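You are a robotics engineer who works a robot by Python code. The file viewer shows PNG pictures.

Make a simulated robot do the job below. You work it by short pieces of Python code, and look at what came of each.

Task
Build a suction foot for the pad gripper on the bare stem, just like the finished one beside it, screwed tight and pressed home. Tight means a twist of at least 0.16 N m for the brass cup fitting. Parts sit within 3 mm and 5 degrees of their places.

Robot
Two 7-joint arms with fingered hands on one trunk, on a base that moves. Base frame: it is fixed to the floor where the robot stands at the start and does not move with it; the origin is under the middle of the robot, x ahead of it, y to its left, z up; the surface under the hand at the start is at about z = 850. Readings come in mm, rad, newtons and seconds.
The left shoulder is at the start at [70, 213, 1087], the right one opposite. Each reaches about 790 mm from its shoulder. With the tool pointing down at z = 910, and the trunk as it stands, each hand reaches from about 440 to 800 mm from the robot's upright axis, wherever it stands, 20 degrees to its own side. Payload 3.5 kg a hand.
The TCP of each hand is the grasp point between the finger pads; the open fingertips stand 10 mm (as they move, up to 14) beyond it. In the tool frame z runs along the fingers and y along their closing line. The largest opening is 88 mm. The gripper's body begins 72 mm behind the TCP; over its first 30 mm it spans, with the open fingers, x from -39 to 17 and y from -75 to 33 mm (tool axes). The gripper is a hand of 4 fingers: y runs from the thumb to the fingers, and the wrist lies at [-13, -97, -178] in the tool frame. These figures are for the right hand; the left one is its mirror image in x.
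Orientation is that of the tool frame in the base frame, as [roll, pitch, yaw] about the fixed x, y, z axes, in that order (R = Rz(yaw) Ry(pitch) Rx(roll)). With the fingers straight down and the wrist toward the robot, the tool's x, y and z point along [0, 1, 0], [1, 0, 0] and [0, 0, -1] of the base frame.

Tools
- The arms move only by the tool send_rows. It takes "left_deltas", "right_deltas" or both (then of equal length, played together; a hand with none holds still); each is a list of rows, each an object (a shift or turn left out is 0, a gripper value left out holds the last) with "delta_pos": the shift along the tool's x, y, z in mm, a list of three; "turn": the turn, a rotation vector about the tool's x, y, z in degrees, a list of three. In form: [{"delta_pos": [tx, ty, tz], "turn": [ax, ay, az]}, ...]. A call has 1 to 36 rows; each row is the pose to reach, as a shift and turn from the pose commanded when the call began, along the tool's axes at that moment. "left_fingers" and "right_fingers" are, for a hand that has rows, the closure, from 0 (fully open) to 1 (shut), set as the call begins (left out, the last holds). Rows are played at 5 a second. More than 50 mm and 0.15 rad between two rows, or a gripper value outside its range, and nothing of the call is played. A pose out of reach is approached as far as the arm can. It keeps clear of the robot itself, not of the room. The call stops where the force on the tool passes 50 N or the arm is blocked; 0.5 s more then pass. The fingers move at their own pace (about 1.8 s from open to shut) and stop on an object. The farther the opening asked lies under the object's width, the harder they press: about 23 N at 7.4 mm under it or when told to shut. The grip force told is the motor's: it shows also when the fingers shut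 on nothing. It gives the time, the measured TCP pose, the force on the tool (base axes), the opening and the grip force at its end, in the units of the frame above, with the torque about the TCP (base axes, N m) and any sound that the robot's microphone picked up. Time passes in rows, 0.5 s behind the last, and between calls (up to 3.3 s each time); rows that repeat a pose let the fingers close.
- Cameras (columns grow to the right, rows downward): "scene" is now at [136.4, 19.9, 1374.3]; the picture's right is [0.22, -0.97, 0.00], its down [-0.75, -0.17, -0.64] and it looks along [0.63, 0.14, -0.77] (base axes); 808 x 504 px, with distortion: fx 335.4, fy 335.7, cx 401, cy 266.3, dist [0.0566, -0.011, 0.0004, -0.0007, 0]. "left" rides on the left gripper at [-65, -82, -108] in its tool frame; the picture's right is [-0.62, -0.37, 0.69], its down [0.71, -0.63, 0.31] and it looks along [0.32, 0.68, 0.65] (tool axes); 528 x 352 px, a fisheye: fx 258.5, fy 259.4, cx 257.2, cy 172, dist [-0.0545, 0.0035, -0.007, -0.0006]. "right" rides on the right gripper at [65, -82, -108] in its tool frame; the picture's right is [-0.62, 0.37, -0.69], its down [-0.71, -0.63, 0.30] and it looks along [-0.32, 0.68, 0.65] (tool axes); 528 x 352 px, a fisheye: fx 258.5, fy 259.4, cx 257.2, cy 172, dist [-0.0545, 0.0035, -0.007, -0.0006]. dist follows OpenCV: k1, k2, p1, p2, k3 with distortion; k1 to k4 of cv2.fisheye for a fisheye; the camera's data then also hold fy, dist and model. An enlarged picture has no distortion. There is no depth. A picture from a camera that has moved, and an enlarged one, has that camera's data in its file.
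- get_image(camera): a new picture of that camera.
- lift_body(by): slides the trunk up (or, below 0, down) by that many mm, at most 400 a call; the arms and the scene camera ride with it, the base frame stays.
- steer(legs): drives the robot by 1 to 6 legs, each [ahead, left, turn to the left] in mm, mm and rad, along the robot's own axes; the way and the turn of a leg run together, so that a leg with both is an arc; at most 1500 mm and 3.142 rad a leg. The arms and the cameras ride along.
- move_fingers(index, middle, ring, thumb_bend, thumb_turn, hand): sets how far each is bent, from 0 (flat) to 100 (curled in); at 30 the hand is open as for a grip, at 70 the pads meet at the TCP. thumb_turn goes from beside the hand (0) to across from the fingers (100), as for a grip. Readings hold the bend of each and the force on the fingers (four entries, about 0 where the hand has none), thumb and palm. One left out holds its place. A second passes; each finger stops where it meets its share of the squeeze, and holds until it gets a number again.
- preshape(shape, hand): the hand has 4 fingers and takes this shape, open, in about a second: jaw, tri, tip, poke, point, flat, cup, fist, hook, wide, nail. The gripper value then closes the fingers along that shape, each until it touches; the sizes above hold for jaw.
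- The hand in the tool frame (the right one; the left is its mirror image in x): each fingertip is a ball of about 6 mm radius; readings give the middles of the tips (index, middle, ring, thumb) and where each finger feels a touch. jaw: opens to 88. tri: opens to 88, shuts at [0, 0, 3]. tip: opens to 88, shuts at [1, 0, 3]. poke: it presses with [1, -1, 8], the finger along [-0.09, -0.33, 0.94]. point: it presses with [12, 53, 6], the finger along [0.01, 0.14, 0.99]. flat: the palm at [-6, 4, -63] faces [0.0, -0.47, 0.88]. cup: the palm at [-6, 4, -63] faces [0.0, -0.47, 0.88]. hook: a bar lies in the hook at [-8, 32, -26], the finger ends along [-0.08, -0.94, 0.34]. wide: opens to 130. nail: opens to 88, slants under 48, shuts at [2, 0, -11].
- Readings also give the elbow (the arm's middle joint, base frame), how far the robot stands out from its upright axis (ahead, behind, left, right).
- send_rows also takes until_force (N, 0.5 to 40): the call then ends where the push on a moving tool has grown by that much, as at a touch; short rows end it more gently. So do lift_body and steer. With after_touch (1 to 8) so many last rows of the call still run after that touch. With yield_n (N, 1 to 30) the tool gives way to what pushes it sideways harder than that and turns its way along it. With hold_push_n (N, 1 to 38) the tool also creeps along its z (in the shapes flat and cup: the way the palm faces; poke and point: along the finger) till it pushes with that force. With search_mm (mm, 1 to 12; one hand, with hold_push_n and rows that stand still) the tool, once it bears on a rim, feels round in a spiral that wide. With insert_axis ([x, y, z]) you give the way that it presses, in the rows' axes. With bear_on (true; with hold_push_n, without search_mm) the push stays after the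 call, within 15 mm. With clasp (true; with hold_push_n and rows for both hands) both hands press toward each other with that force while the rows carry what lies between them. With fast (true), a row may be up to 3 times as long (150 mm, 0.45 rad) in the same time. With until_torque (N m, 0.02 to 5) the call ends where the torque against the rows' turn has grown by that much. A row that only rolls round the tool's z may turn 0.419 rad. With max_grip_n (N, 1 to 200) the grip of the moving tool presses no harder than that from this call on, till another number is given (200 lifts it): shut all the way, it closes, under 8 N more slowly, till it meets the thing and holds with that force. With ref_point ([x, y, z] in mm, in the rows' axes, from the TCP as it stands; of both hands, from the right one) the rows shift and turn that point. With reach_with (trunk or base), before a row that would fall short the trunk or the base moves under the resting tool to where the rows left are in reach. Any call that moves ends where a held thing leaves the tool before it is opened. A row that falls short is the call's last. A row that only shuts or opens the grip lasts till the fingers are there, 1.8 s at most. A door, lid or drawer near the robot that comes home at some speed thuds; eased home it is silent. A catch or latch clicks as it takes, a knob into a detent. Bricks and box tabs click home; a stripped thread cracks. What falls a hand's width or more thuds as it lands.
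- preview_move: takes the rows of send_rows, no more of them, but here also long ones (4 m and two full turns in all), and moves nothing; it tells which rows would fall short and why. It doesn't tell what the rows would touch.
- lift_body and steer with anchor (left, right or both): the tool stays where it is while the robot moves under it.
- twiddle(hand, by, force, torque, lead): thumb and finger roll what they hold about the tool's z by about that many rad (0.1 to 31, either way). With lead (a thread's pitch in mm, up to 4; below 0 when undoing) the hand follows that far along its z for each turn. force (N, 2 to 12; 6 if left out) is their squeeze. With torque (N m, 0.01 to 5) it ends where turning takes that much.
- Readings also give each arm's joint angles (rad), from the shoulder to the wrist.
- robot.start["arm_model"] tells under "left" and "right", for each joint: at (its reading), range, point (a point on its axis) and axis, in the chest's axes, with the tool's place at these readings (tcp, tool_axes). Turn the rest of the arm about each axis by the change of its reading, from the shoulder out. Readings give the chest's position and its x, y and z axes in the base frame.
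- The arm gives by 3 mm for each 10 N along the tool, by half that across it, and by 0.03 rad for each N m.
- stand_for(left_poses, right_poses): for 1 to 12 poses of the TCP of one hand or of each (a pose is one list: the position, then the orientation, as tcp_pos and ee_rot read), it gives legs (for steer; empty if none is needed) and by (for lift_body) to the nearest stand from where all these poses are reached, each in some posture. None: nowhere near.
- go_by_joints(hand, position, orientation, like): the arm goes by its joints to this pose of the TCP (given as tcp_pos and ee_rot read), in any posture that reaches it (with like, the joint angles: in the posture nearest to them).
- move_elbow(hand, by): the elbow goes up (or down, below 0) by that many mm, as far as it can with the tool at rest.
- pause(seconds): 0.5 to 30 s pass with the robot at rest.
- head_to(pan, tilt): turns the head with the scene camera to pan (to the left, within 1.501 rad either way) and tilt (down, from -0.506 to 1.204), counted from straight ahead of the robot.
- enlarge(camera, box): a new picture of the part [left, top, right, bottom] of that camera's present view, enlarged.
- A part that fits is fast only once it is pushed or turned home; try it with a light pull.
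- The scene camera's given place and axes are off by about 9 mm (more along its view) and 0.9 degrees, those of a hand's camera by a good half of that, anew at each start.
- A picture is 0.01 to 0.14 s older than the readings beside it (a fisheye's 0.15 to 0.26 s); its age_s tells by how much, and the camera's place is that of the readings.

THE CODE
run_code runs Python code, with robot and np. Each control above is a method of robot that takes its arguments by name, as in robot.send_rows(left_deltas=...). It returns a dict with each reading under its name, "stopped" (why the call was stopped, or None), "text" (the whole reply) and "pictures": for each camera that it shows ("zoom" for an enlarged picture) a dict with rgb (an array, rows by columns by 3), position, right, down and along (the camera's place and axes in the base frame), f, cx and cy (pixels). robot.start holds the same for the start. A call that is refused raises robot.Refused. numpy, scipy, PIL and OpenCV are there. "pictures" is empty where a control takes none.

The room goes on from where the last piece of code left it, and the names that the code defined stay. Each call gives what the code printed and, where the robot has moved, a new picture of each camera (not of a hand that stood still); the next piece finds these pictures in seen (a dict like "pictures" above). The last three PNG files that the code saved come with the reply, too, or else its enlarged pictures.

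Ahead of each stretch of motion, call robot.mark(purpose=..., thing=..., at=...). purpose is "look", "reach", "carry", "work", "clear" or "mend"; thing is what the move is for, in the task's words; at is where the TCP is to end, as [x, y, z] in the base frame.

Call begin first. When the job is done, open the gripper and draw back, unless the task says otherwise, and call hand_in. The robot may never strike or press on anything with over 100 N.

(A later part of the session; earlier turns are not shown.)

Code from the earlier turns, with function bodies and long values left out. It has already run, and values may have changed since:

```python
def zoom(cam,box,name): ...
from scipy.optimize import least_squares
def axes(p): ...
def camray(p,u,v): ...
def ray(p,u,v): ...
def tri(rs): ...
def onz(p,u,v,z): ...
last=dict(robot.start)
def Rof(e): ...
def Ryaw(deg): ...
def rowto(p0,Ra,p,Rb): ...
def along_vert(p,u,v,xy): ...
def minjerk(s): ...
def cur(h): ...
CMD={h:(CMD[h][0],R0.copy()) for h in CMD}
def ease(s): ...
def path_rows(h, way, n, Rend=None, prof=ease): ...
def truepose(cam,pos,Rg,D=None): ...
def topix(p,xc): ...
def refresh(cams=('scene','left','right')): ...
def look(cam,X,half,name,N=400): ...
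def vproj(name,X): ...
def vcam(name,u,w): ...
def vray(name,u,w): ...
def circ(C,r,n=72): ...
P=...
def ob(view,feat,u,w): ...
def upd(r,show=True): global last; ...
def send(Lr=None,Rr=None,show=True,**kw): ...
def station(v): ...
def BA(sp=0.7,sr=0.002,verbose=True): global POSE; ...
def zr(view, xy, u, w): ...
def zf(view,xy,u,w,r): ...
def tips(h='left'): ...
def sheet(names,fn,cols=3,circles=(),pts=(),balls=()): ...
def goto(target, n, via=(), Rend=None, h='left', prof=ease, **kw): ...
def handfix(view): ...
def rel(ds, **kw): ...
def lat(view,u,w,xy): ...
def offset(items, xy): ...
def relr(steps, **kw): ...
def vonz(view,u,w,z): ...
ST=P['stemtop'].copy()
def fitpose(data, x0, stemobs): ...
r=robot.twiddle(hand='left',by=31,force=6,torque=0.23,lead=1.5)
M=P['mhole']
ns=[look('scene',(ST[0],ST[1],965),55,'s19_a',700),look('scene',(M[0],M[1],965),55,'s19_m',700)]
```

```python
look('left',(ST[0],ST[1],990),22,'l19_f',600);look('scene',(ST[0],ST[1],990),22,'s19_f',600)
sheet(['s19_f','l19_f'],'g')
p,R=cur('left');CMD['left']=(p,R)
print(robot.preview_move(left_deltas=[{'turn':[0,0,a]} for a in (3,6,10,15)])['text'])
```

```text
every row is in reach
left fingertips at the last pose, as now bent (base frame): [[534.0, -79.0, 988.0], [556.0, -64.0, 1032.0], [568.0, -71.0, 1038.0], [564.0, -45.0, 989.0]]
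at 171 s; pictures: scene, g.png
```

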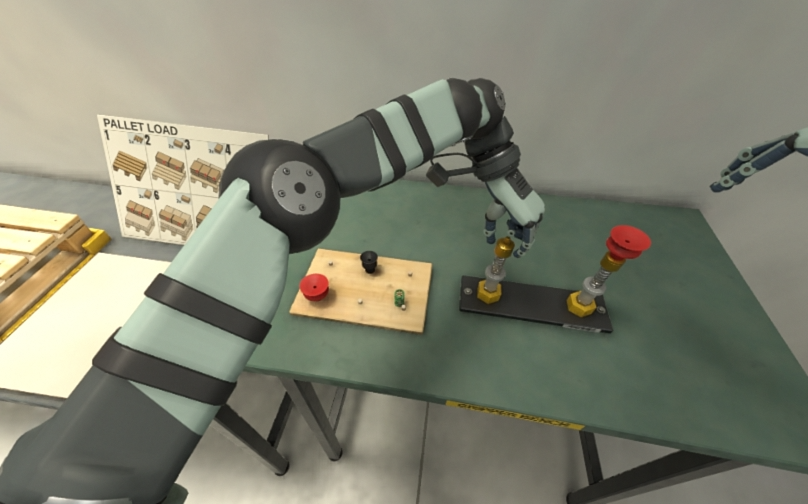

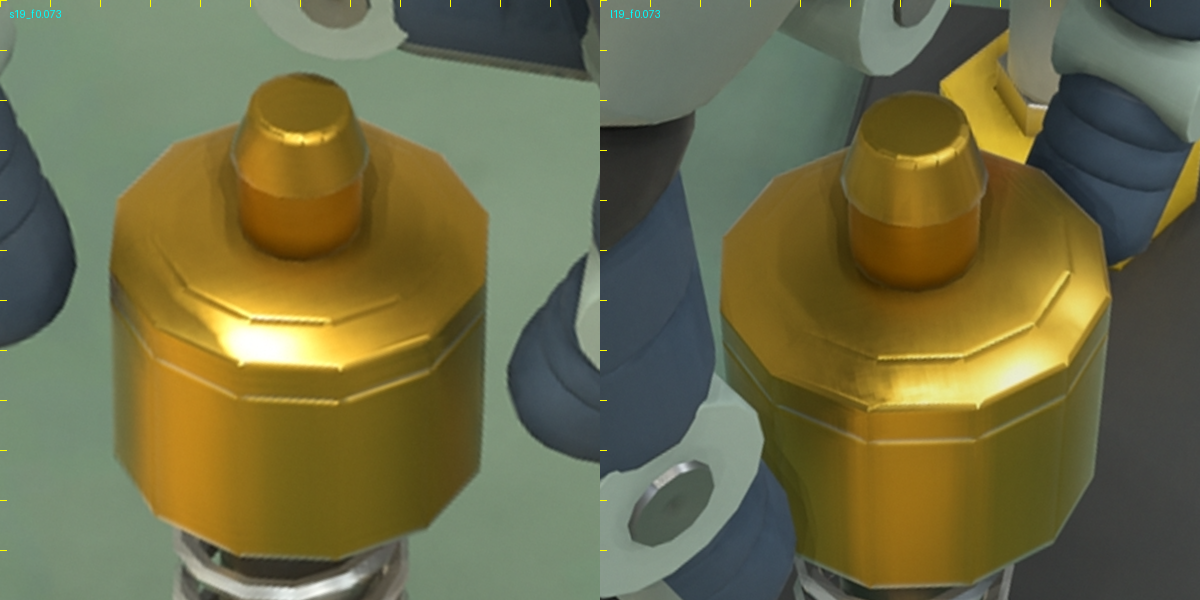

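```python
def azim(view,pl,z=995.2):
    Q=np.array([vonz(view,*q,z) for q in pl])[:,:2]
    def f(x):
        a=x[2]+np.arange(12)*np.pi/6;ring=x[:2]+x[3]*np.c_[np.cos(a),np.sin(a)]
        return np.concatenate([(q-ring)[np.argmin(np.linalg.norm(q-ring,axis=1))] for q in Q])
    best=min((least_squares(f,np.r_[ST[:2],a0,14]) for a0 in np.radians([0,10,20])),key=lambda s:s.cost)
    print(view,'centre',best.x[:2],'vertex azimuth',round(np.degrees(best.x[2])%30,1),'r',round(best.x[3],2));return best.x
azim('s19_f',[(241,365),(341,369),(428,337),(488,213),(441,155),(119,199),(172,146)])
x=azim('l19_f',[(870,408),(978,406),(1068,365),(1111,297),(1100,228),(724,237),(776,175),(720,304)])
p,R=cur('left');print('closing line azimuth',np.degrees(np.arctan2(R[1,1],R[0,1])),'fitting in tool',R.T@(np.r_[x[:2],995.2]-p))
```

```text
s19_f centre [549.79 -66.92] vertex azimuth 1.0 r 13.97
l19_f centre [547.55 -65.27] vertex azimuth 0.5 r 14.02
closing line azimuth -115.61093968554023 fitting in tool [-0.57  2.13 -3.91]
at 171 s; pictures: none, as the robot has not moved
```

```python
robot.mark(purpose='work',thing='brass cup fitting',at=[549,-64,991])
r=send([{'delta_pos':[-0.3,1.8,0],'turn':[0,0,-5]},{'delta_pos':[-0.3,1.8,0],'turn':[0,0,-12]}],show=False)
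r=send([{'delta_pos':[0,0,0]}]*4,left_fingers=1.0,max_grip_n=200)
yaw0=last['left_ee_rot'][2]
r=send([{'turn':[0,0,0.7*i]} for i in range(1,35)],until_torque=0.2)
print('turned deg',np.degrees(yaw0-last['left_ee_rot'][2]));print([l for l in r['text'].split('\n') if 'ound' in l or 'heard' in l or 'left_touch' in l])
refresh(('scene',));look('scene',(ST[0],ST[1],990),22,'s20_f',600)
sheet(['s19_f','s20_f'],'g')
```

```text
t 173.9 stopped: None
  left_tcp_pos [546.2, -63.3, 990.9]
  left_ee_rot [3.14, 0.001, -0.239]
  left_contact_force [-0.2, -1.7, 0.2]
  left_torque [-0.03, 0.0, -0.02]
  left_gripper_width 17.1
  left_grasp_force 22.9
  left_bend [60.0, 100.0, 100.0, 60.0, 100.0]
  left_finger forces [22.7, 0.1, 0.0, 0.0, 22.1, 0.1]
  left_fingertips [[0.0, 15.4, 2.9], [7.3, -1.4, -48.2], [21.4, -5.5, -54.1], [-1.1, -16.1, 2.1]]
t 178.6 stopped: stopped in row 13 (left hand): the torque grew by the amount asked; the commanded pose is now the measured one
  left_tcp_pos [548.1, -63.9, 990.4]
  left_ee_rot [-3.141, -0.009, -0.381]
  left_contact_force [-1.3, -2.7, -0.3]
  left_torque [-0.1, -0.01, 0.21]
  left_gripper_width 17.2
  left_grasp_force 22.8
  left_bend [60.0, 100.0, 100.0, 60.0, 100.0]
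  left_finger forces [24.4, 0.0, 0.0, 0.0, 23.1, 0.1]
  left_fingertips [[0.0, 15.4, 2.9], [6.7, -2.3, -49.0], [20.8, -4.1, -55.0], [-1.8, -15.4, 1.8]]
turned deg 8.13600069085769
['left_touch: [[0.0, 13.3, 3.3], -, -, [-1.5, -13.6, 1.4]]']
at 179 s; pictures: scene, left, g.png
```

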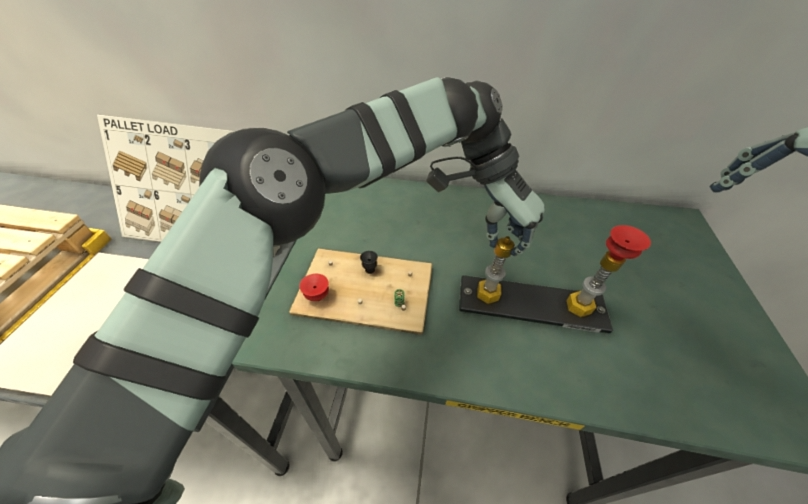

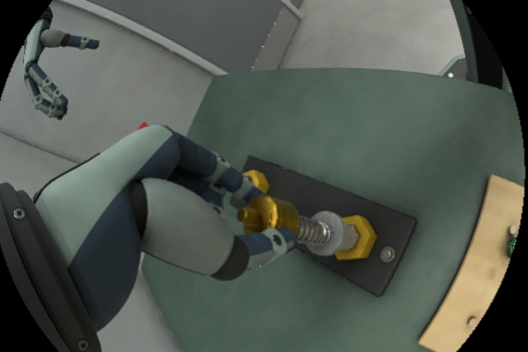

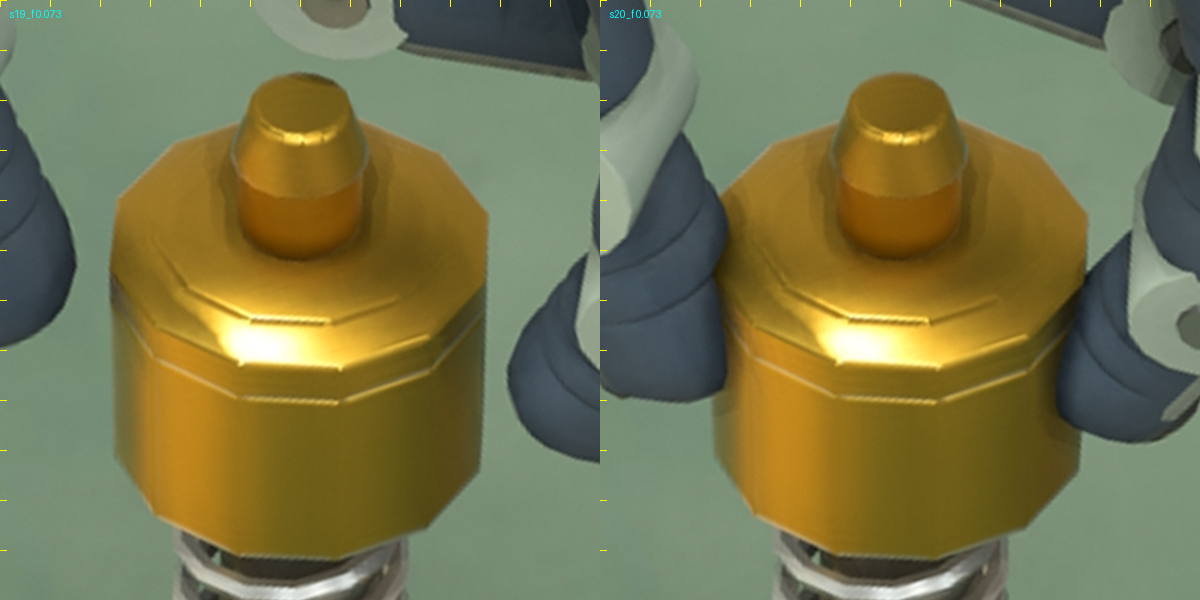

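```python
C=P['redhole'].copy()
print('model bellows band',zf('s1_mtop',P['mhole'],201,246,23),zf('s1_mtop',P['mhole'],201,263,23),'loose',zf('s0_redhole',C,567,302,23),zf('s0_redhole',C,567,316,23),C)
p,R=cur('left');CMD['left']=(p,R)
robot.mark(purpose='clear',thing='brass cup fitting',at=[548,-62,1040])
r=send([{'delta_pos':[0,0,0]}],left_fingers=0.5,show=False)
robot.mark(purpose='reach',thing='red suction cup',at=[468,242,885])
p,R=cur('left');CMD['left']=(p,R)
tg=np.array([C[0],C[1]+1.0,935.0])
rows=path_rows('left',[p+[0,0,70],p+[0,10,110],(tg[0]+5,tg[1]-25,1040),tg],18,Ryaw(-45))
print([np.round(p+CMD['left'][1]@w['delta_pos'],0).tolist() for w in rows])
pr=robot.preview_move(left_deltas=rows+[rowto(p,R,tg-[0,0,52],Ryaw(-45))]);print(pr['text'])
if 'every row is in reach' in pr['text']:
    r=send(rows,show=False,left_fingers=0.1)
    upd(robot.preshape(shape='tri',hand='left'))
    refresh()
    ns=[look('left',P[k],20,f'l21_{k}') for k in ['redhole','peg1','screw']]+[look('left',C-[0,0,10],40,'l21_w'),look('right',(ST[0],ST[1],995),25,'r21_st'),look('scene',(ST[0],ST[1],995),25,'s21_st')]
    sheet(ns,'g')
```

```text
model bellows band 1021.1 1016.9 loose 883.7 879.7 [467.36 240.6  891.87]
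[[548.0, -64.0, 994.0], [548.0, -63.0, 1003.0], [548.0, -62.0, 1018.0], [546.0, -55.0, 1037.0], [541.0, -37.0, 1052.0], [534.0, -10.0, 1059.0], [526.0, 21.0, 1059.0], [517.0, 54.0, 1055.0], [509.0, 87.0, 1046.0], [500.0, 119.0, 1035.0], [492.0, 149.0, 1022.0], [484.0, 177.0, 1007.0], [478.0, 200.0, 991.0], [473.0, 218.0, 975.0], [470.0, 231.0, 959.0], [468.0, 238.0, 947.0], [468.0, 241.0, 938.0], [467.0, 242.0, 935.0]]
every row is in reach
left fingertips at the last pose, as now bent (base frame): [[486.0, 222.0, 879.0], [469.0, 249.0, 923.0], [477.0, 261.0, 930.0], [447.0, 261.0, 881.0]]
t 185.5 stopped: None
  left_tcp_pos [466.6, 242.1, 937.1]
  left_ee_rot [-3.141, 0.002, 0.785]
  left_contact_force [0.4, 0.6, 1.2]
  left_torque [-0.01, 0.02, 0.01]
  left_gripper_width 78.8
  left_grasp_force 0.1
  left_bend [32.0, 36.0, 95.0, 34.0, 98.0]
  left_finger forces [0.0, 0.0, 0.0, 0.1, 0.1, 0.0]
  left_fingertips [[-6.6, 45.5, 2.9], [7.0, 42.8, 3.0], [21.4, -5.9, -46.4], [0.2, -49.2, 0.8]]
at 186 s; pictures: scene, left, g.png
```

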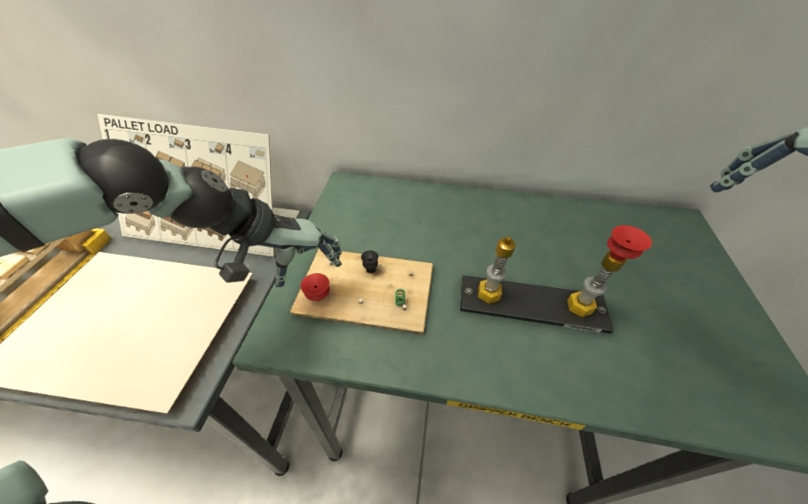

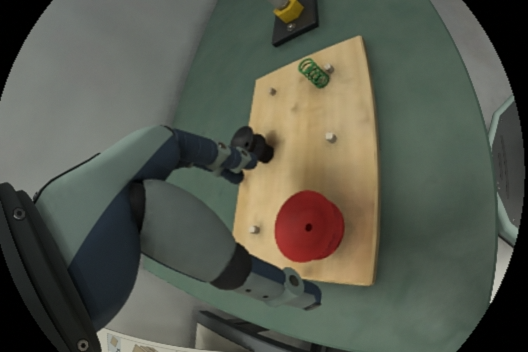

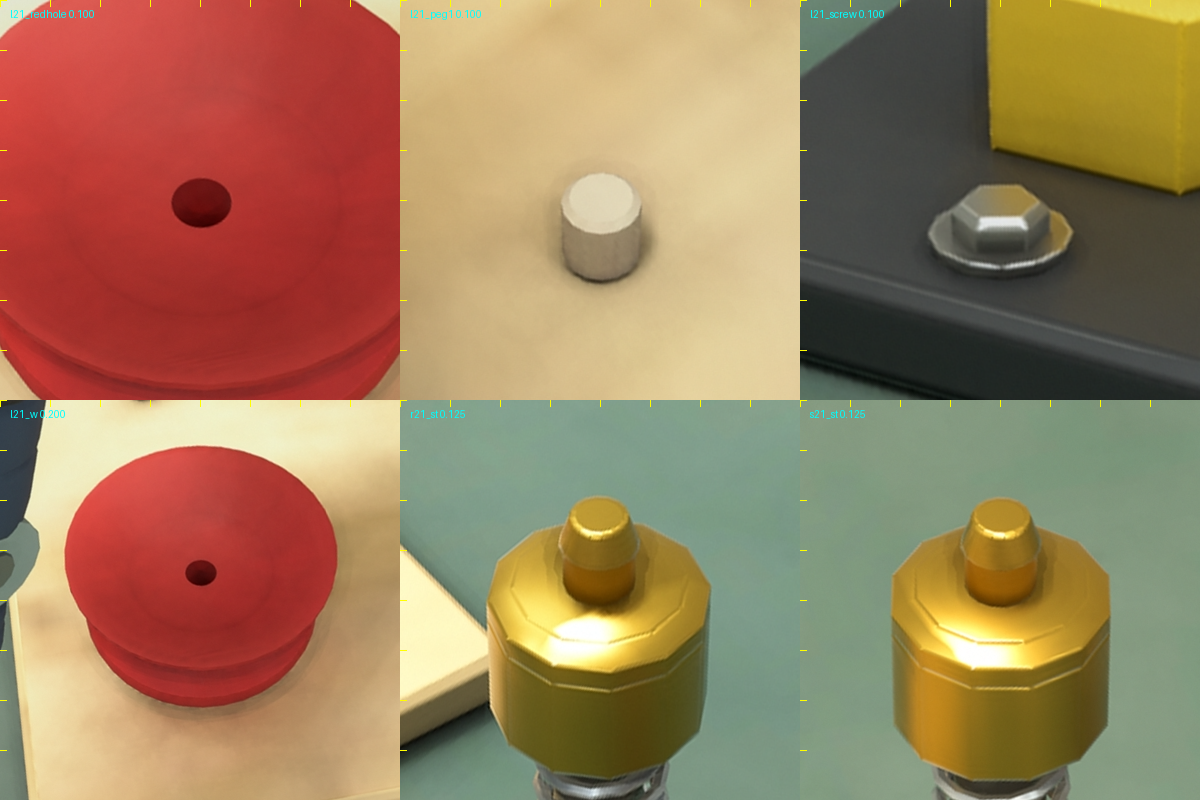

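```python
for a in [('l21_redhole','redhole',201.5,202.5),('l21_peg1','peg1',601.5,198.5),('l21_screw','screw',1000.5,200)]: ob(*a)
BA(sp=1.1,verbose=False)
p,R=handfix('l21_redhole');C=P['redhole'].copy();q=R.T@(C-p);print('hand',p,'hole',C,'in tool',q)
# bellows mid is 10.1 below the hole; want it 2.9 below the TCP
d=np.array([q[0]+0.3,q[1]-0.3,q[2]+10.1-2.9]);print(d)
rows=[{'delta_pos':[float(d[0]*min(1,2*ease(i/7))),float(d[1]*min(1,2*ease(i/7))),float(d[2]*ease(i/7))]} for i in range(1,8)]
rows+=[rows[-1]]
r=send(rows,left_fingers=0.26)
refresh(('scene','left'))
T=tips()
ns=[look('left',P[k],20,f'l22_{k}') for k in ['redhole','peg1','screw']]+[look('left',C-[0,0,8],45,'l22_w'),look('scene',C-[0,0,8],45,'s22_w')]
sheet(ns,'g',balls=T[[0,1,3]])
```

```text
hand [466.7  242.26 937.22] hole [467.32 240.61 891.81] in tool [-0.64  1.64 45.41]
[-0.34  1.34 52.61]
t 187.5 stopped: None
  left_tcp_pos [465.6, 239.7, 883.1]
  left_ee_rot [-3.141, 0.0, 0.785]
  left_contact_force [0.5, -0.5, 0.8]
  left_torque [0.0, 0.01, -0.01]
  left_gripper_width 65.3
  left_grasp_force 0.0
  left_bend [40.0, 41.0, 95.0, 40.0, 99.0]
  left_finger forces [0.0, 0.0, 0.0, 0.1, 0.0, 0.0]
  left_fingertips [[-7.7, 39.1, 2.7], [7.4, 38.0, 3.3], [20.6, -5.8, -46.2], [-0.3, -38.6, 3.8]]
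at 188 s; pictures: scene, left, g.png
```

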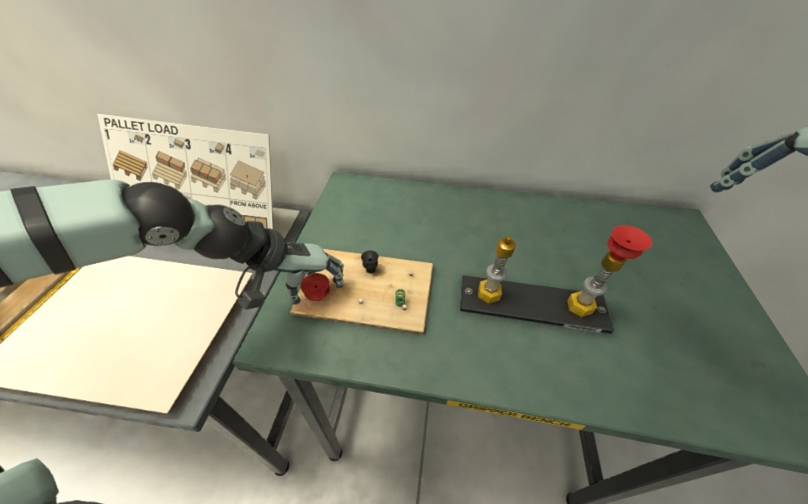

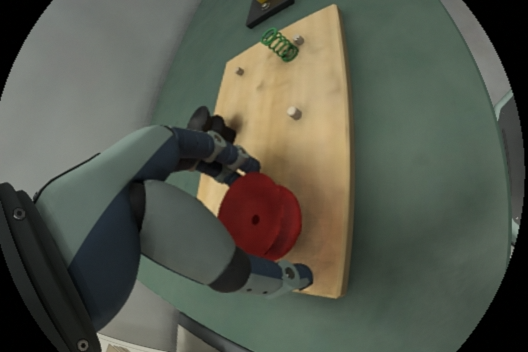

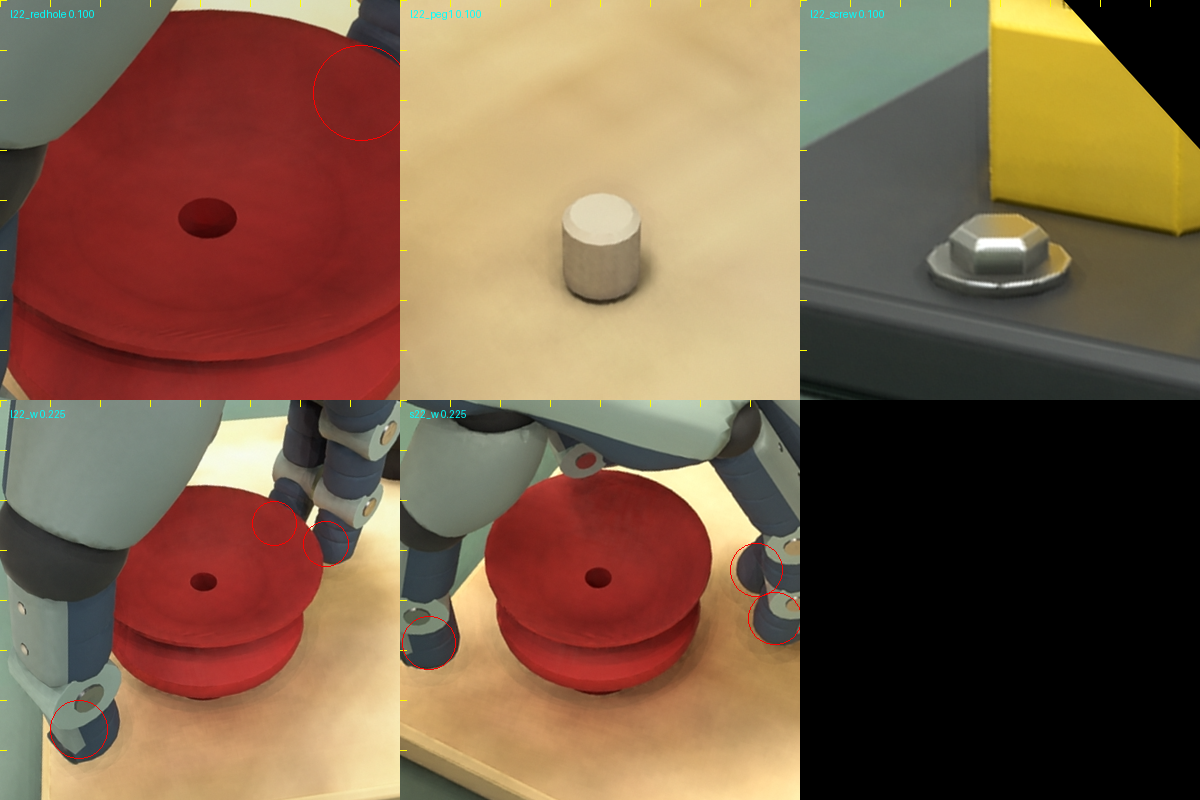

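```python
for a in [('l22_redhole','redhole',207.5,217.5),('l22_peg1','peg1',602,213),('l22_screw','screw',998.5,226.5),('s22_w','redhole',598,577.5)]: ob(*a)
BA(sp=1.1,verbose=False)
p,R=handfix('l22_redhole');C=P['redhole'].copy();q=R.T@(C-p);print('hand',p,'hole',C,'in tool',q,'bellows mid at tool z',q[2]+10.1)
d=np.array([q[0]+0.3,q[1]-0.3,q[2]+10.1-2.9]);print(d)
if np.linalg.norm(d)<0.8: d*=0
if np.linalg.norm(d)<3:
    r=send([{'delta_pos':[float(x) for x in d]}]*6,left_fingers=1.0,max_grip_n=18)
    print([l for l in r['text'].split('\n') if 'left_touch' in l])
    refresh()
    ns=[look(c,C-[0,0,8],45,c[0]+'23_w',500) for c in ('scene','left','right')]
    sheet(ns,'g',circles=[(C,3),(C+[0,0,8],25)])
```

```text
hand [465.38 240.33 885.25] hole [467.44 240.71 891.52] in tool [ 1.73  1.2  -6.27] bellows mid at tool z 3.8320600225789825
[2.03 0.9  0.93]
t 189.2 stopped: None
  left_tcp_pos [467.8, 241.2, 881.7]
  left_ee_rot [-3.138, 0.001, 0.783]
  left_contact_force [-2.6, 2.2, 0.9]
  left_torque [0.02, 0.04, 0.02]
  left_gripper_width 35.4
  left_grasp_force 17.8
  left_bend [56.0, 59.0, 96.0, 51.0, 100.0]
  left_finger forces [4.2, 2.0, 0.0, 0.0, 9.2, 0.0]
  left_fingertips [[-6.8, 22.1, 2.9], [7.2, 18.6, 2.1], [21.0, -6.0, -48.0], [-0.6, -25.8, 1.5]]
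['left_touch: [[-7.5, 21.4, -3.9], [7.0, 18.1, -3.4], -, [-0.8, -21.3, 0.2]]']
at 189 s; pictures: scene, left, g.png
```

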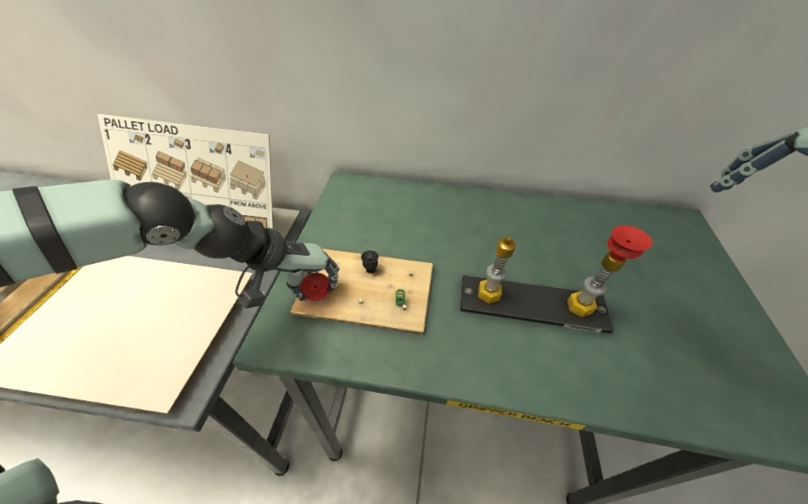

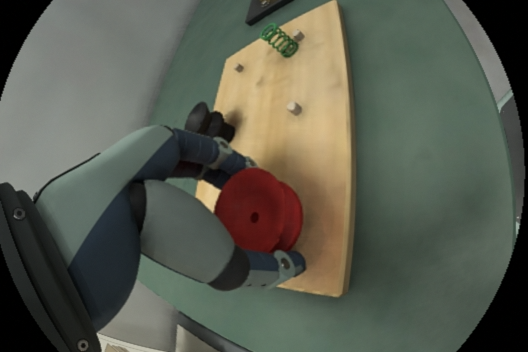

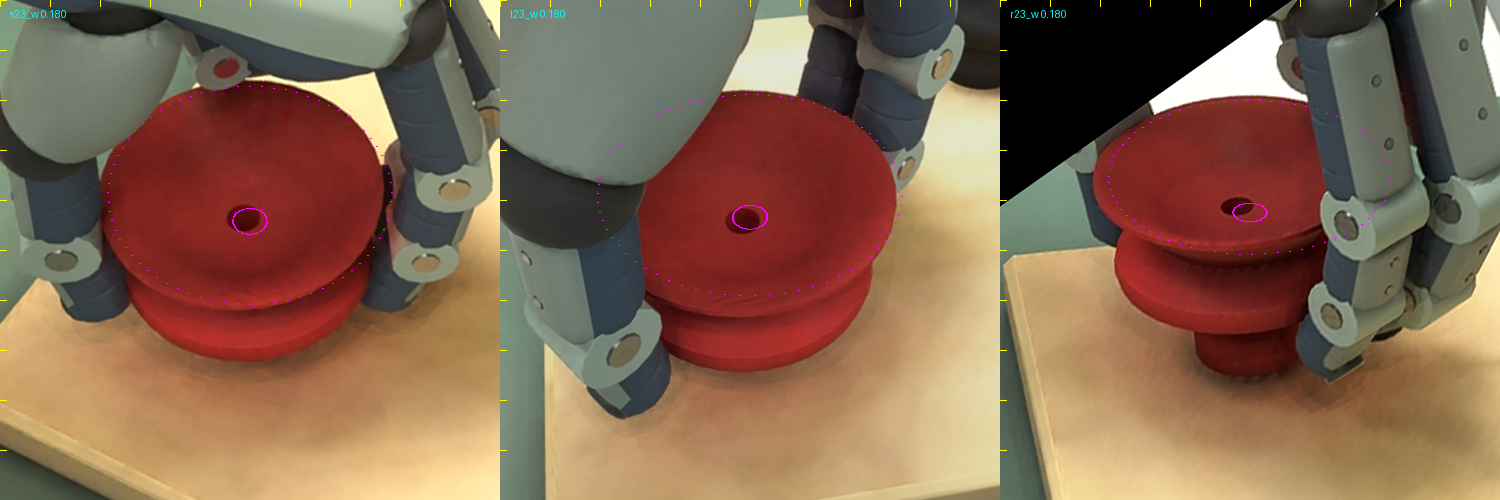

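```python
r=robot.pause(seconds=0.6);upd(r)
print([l for l in r['text'].split('\n') if 'left_touch' in l])
refresh()
ns=[look(c,C-[0,0,8],45,c[0]+'24_w',500) for c in ('scene','left','right')]
p,R=cur('left')
sheet(ns,'g',circles=[(C,3),(C+[0,0,8],25)],balls=tips()[[0,1,3]])
```

```text
t 189.8 stopped: None
  left_tcp_pos [468.1, 244.0, 880.6]
  left_ee_rot [-3.136, 0.005, 0.783]
  left_contact_force [-3.8, 2.7, -0.3]
  left_torque [0.04, 0.03, 0.04]
  left_gripper_width 28.9
  left_grasp_force 18.4
  left_bend [59.0, 64.0, 99.0, 57.0, 100.0]
  left_finger forces [9.3, 3.8, 0.0, 0.0, 17.3, 0.0]
  left_fingertips [[-8.3, 19.1, 3.5], [7.0, 15.5, 2.6], [21.0, -5.7, -52.8], [1.5, -23.9, 1.8]]
['left_touch: [[-8.7, 23.4, -6.2], [5.9, 16.2, -2.9], -, [-0.1, -20.5, -1.4]]']
at 190 s; pictures: scene, left, g.png
```

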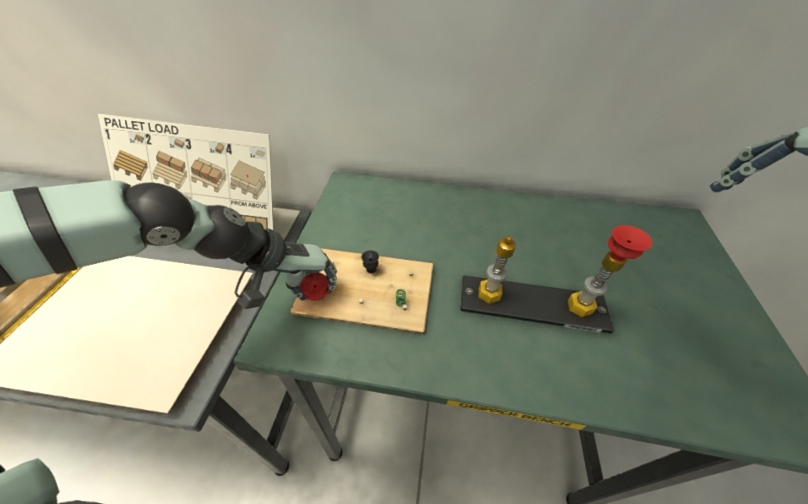

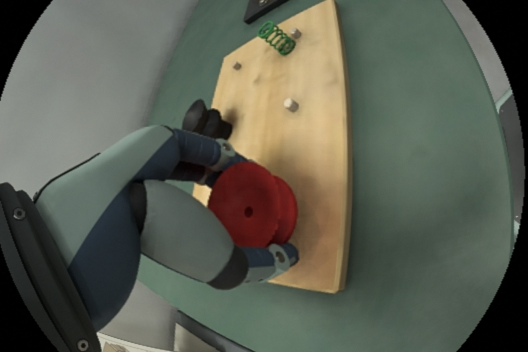

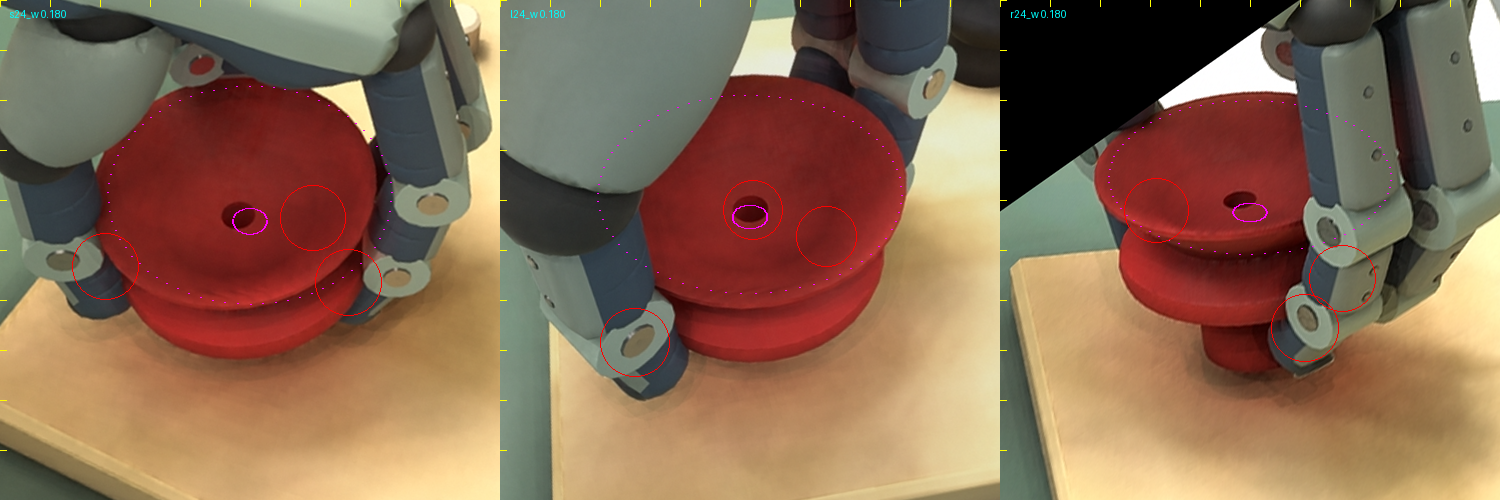

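```python
robot.mark(purpose='mend',thing='red suction cup',at=[468,241,889])
r=send([{'delta_pos':[0,0,0]}]*3+[{'delta_pos':[0,0,-3.5]},{'delta_pos':[0,0,-6.5]},{'delta_pos':[0,0,-6.5]}],left_fingers=0.3)
refresh()
ns=[look(c,C-[0,0,8],45,c[0]+'25_w',500) for c in ('scene','left','right')]
sheet(ns,'g',circles=[(C,3),(C+[0,0,8],25)],balls=tips()[[0,1,3]])
ns=[look('left',P[k],20,f'l25_{k}') for k in ['redhole','peg1','screw']]+[look('scene',P[k],20,f's25_{k}') for k in ['redhole','peg1','screw']]
sheet(ns,'g2')
```

```text
t 192.9 stopped: None
  left_tcp_pos [470.6, 240.3, 889.0]
  left_ee_rot [-3.14, 0.0, 0.783]
  left_contact_force [0.7, -0.3, -0.1]
  left_torque [0.04, -0.04, 0.02]
  left_gripper_width 60.8
  left_grasp_force 0.1
  left_bend [42.0, 42.0, 95.0, 43.0, 99.0]
  left_finger forces [0.1, 0.1, 0.1, 0.0, 0.0, 0.1]
  left_fingertips [[-7.6, 35.6, 3.1], [6.9, 37.8, 3.4], [21.2, -6.0, -45.7], [0.4, -37.2, 1.5]]
at 193 s; pictures: scene, left, g.png, g2.png
```

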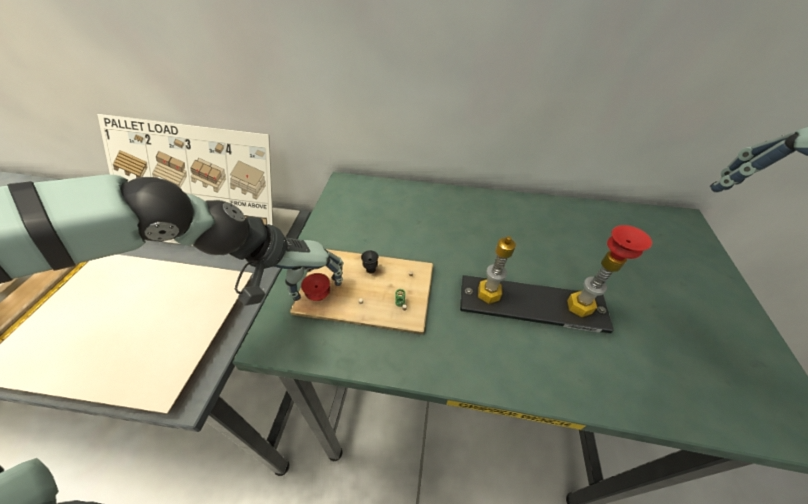

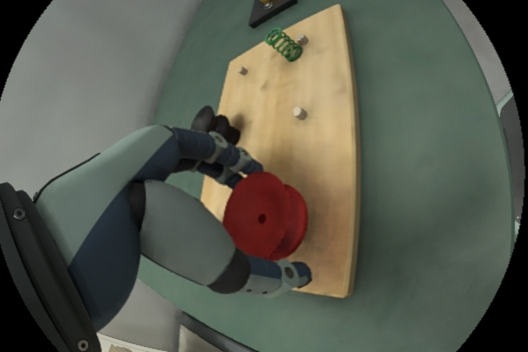

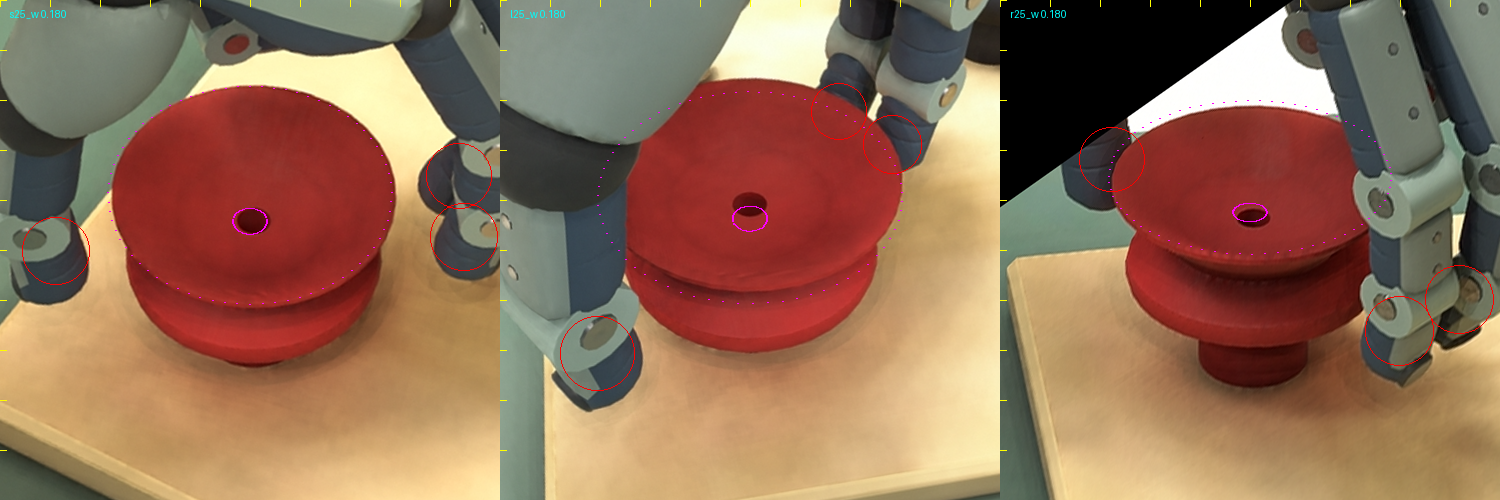

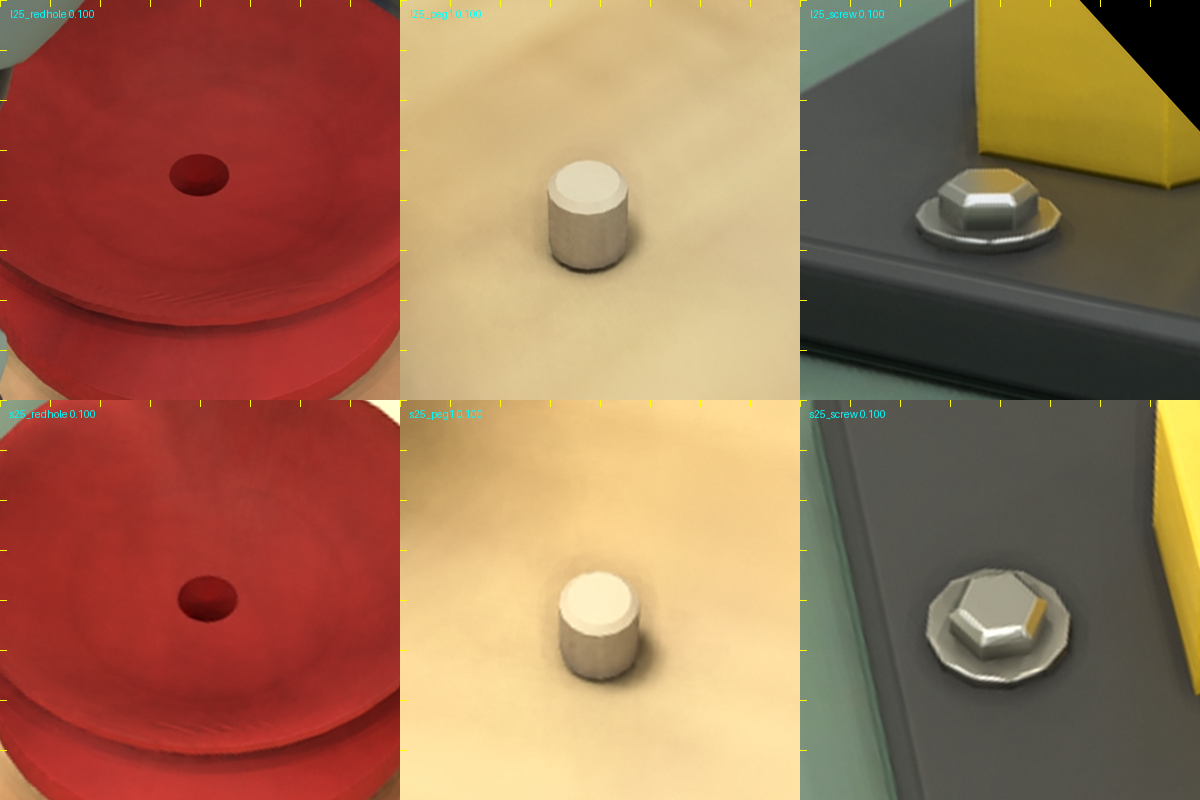

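```python
P['red2']=P['redhole'].copy()
for a in [('l25_redhole','red2',199.3,175),('l25_peg1','peg1',588,181),('l25_screw','screw',988.5,181.5),('s25_redhole','red2',207.7,598.7),('s25_peg1','peg1',599.5,598),('s25_screw','screw',998.5,598.5),('r25_w','red2',1251.5,216)]: ob(*a)
BA(sp=1.3,verbose=False)
p,R=handfix('l25_redhole');C2=P['red2'].copy();q=R.T@(C2-p);print('hand',p,'hole',C2,P['redhole'],'in tool',q,'bellows mid at tool z',q[2]+10.1)
Tt=p+np.array(last['left_fingertips'])@R.T
sheet(['s25_w','r25_w'],'g',circles=[(C2-[0,0,8.1],23),(C2-[0,0,12.1],23),(C2+[0,0,8],25)],balls=Tt[[0,1,3]])
# index finger's last joint pin, seen by scene and right cameras
print('pin',tri([vray('s25_w',489,229),vray('r25_w',384,305)]),'index tip',Tt[0])
```

```text
hand [469.45 240.03 887.53] hole [468.29 239.99 891.35] [467.35 240.53 891.79] in tool [-0.85 -0.8  -3.82] bellows mid at tool z 6.280278191738828
pin (array([486.66, 202.62, 896.63]), [0.1, 0.1]) index tip [489.18 209.45 884.35]
at 193 s; pictures: g.png
```

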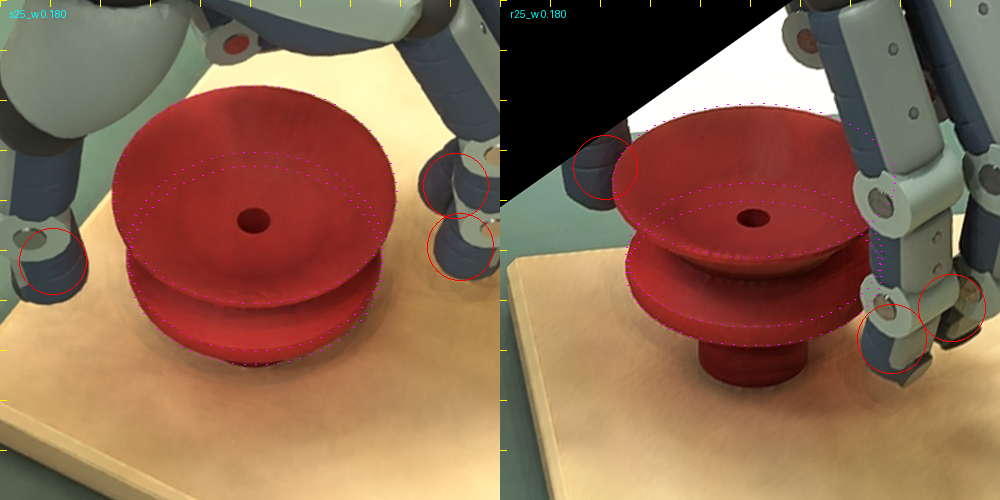

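```python
r=send([{'delta_pos':[-0.5,-0.6,-2.2]}]*8,left_fingers=1.0,max_grip_n=15)
print([l for l in r['text'].split('\n') if 'left_touch' in l])
refresh()
ns=[look(c,C2-[0,0,8],45,c[0]+'26_w',500) for c in ('scene','left','right')]
sheet(ns,'g',circles=[(C2,3),(C2+[0,0,8],25)])
```

```text
t 195.0 stopped: None
  left_tcp_pos [468.6, 241.5, 890.8]
  left_ee_rot [-3.14, -0.002, 0.783]
  left_contact_force [0.4, 0.1, 0.7]
  left_torque [0.0, -0.02, 0.02]
  left_gripper_width 35.4
  left_grasp_force 12.6
  left_bend [54.0, 54.0, 99.0, 53.0, 100.0]
  left_finger forces [5.1, 4.7, 0.0, 0.0, 9.5, 0.0]
  left_fingertips [[-6.6, 23.1, 3.1], [6.8, 23.6, 3.2], [21.0, -5.8, -50.4], [0.3, -24.8, 2.1]]
['left_touch: [[-6.1, 21.6, 1.0], [5.2, 22.2, 8.9], -, [-1.1, -22.6, -0.1]]']
at 195 s; pictures: scene, left, g.png
```

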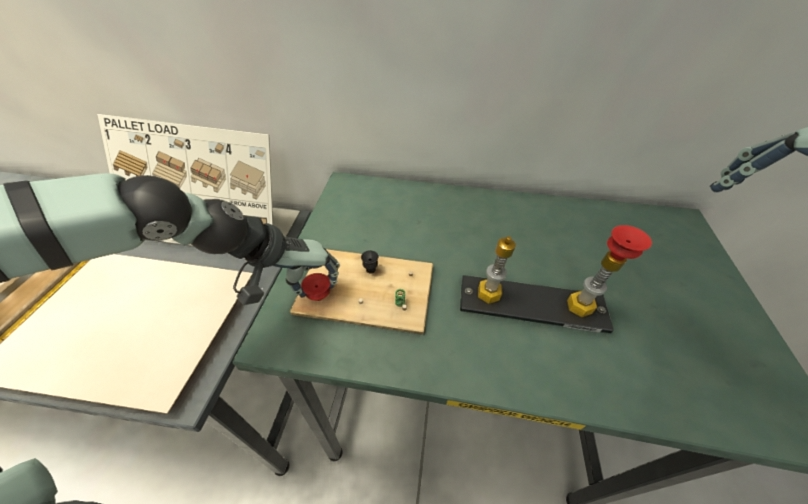

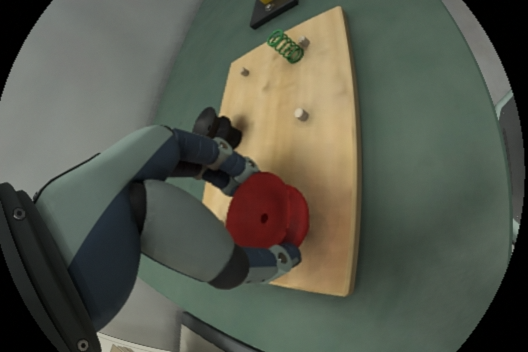

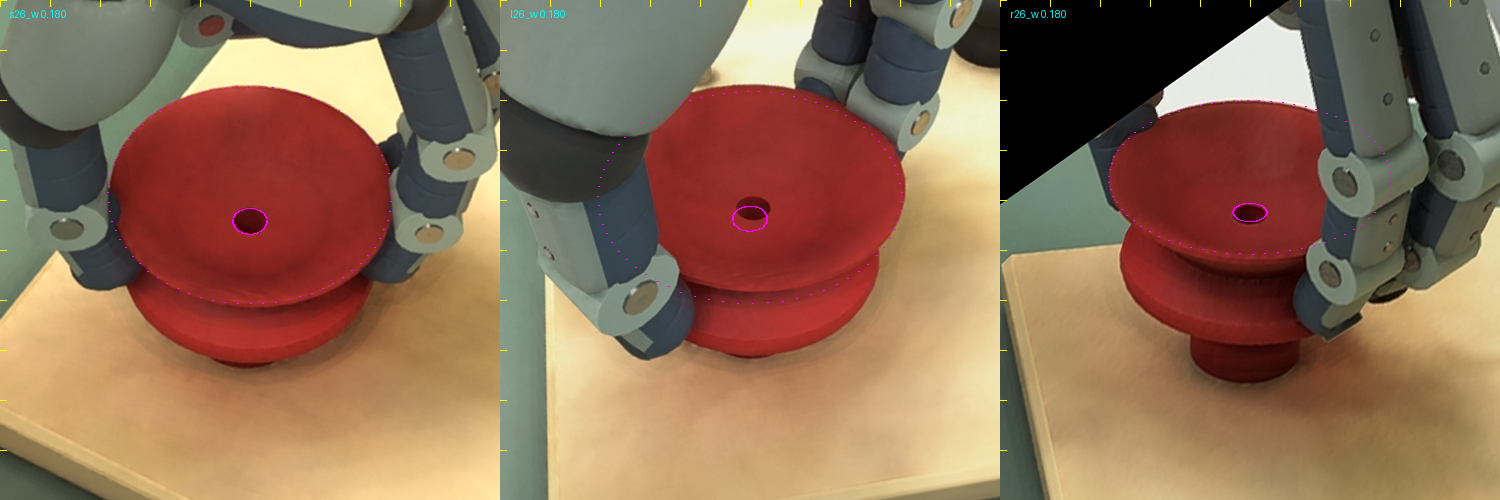

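```python
ST=P['stemtop'].copy()
robot.mark(purpose='carry',thing='red suction cup',at=[549,-63,1026])
p,_=cur('left');CMD['left']=(p,CMD['left'][1])
tg=np.array([549.5,-61.5,1046.0])
rows=path_rows('left',[p+[0,0,110],p+[5,-25,190],(tg[0]-3,tg[1]+25,1100),tg],20)
rows=rows+[rows[-1]]*2
print([np.round(p+CMD['left'][1]@w['delta_pos'],0).tolist() for w in rows])
pr=robot.preview_move(left_deltas=rows+[rowto(p,CMD['left'][1],tg-[0,0,30],CMD['left'][1])]);print(pr['text'])
if 'every row is in reach' in pr['text']:
    r=send(rows)
    print([l for l in r['text'].split('\n') if 'allow' in l or 'left_joint' in l or 'left_touch' in l or 'chest pos' in l])
    refresh()
    X=ST+[0,0,35]
    ns=[look(c,X,45,c[0]+'27_ins',500) for c in ('scene','left','right')]
    sheet(ns,'g')
```

```text
[[469.0, 241.0, 893.0], [469.0, 241.0, 901.0], [469.0, 241.0, 914.0], [469.0, 239.0, 932.0], [470.0, 236.0, 953.0], [472.0, 227.0, 977.0], [476.0, 213.0, 1001.0], [482.0, 192.0, 1023.0], [489.0, 165.0, 1041.0], [497.0, 136.0, 1055.0], [506.0, 105.0, 1064.0], [514.0, 74.0, 1070.0], [522.0, 44.0, 1073.0], [530.0, 17.0, 1073.0], [536.0, -8.0, 1071.0], [542.0, -29.0, 1067.0], [546.0, -45.0, 1061.0], [548.0, -55.0, 1054.0], [549.0, -60.0, 1048.0], [550.0, -61.0, 1046.0], [550.0, -61.0, 1046.0], [550.0, -61.0, 1046.0]]
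every row is in reach
left fingertips at the last pose, as now bent (base frame): [[561.0, -83.0, 1013.0], [572.0, -73.0, 1013.0], [561.0, -42.0, 1067.0], [532.0, -44.0, 1014.0]]
t 200.2 stopped: None
  left_tcp_pos [548.7, -60.9, 1046.2]
  left_ee_rot [3.14, 0.002, 0.786]
  left_contact_force [0.3, 0.6, -1.3]
  left_torque [-0.01, 0.0, -0.01]
  left_gripper_width 34.2
  left_grasp_force 15.7
  left_bend [55.0, 54.0, 100.0, 55.0, 100.0]
  left_finger forces [8.2, 6.7, 0.0, 0.0, 14.9, 0.0]
  left_fingertips [[-7.3, 21.7, 3.1], [7.4, 24.3, 3.1], [20.9, -2.9, -54.7], [0.5, -23.7, 2.5]]
['left_touch: [[-6.5, 21.4, -1.7], [5.1, 21.5, 9.3], -, [-0.2, -23.2, -2.0]]', 'left_joint angles: [2.321, 0.113, 1.077, 1.386, 0.689, -0.426, -0.789]', "left joints allow a turn about the tool's z of: [1.222, -0.873]", 'chest position: [3.5, -0.4, 1086.1]']
at 200 s; pictures: scene, left, g.png
```

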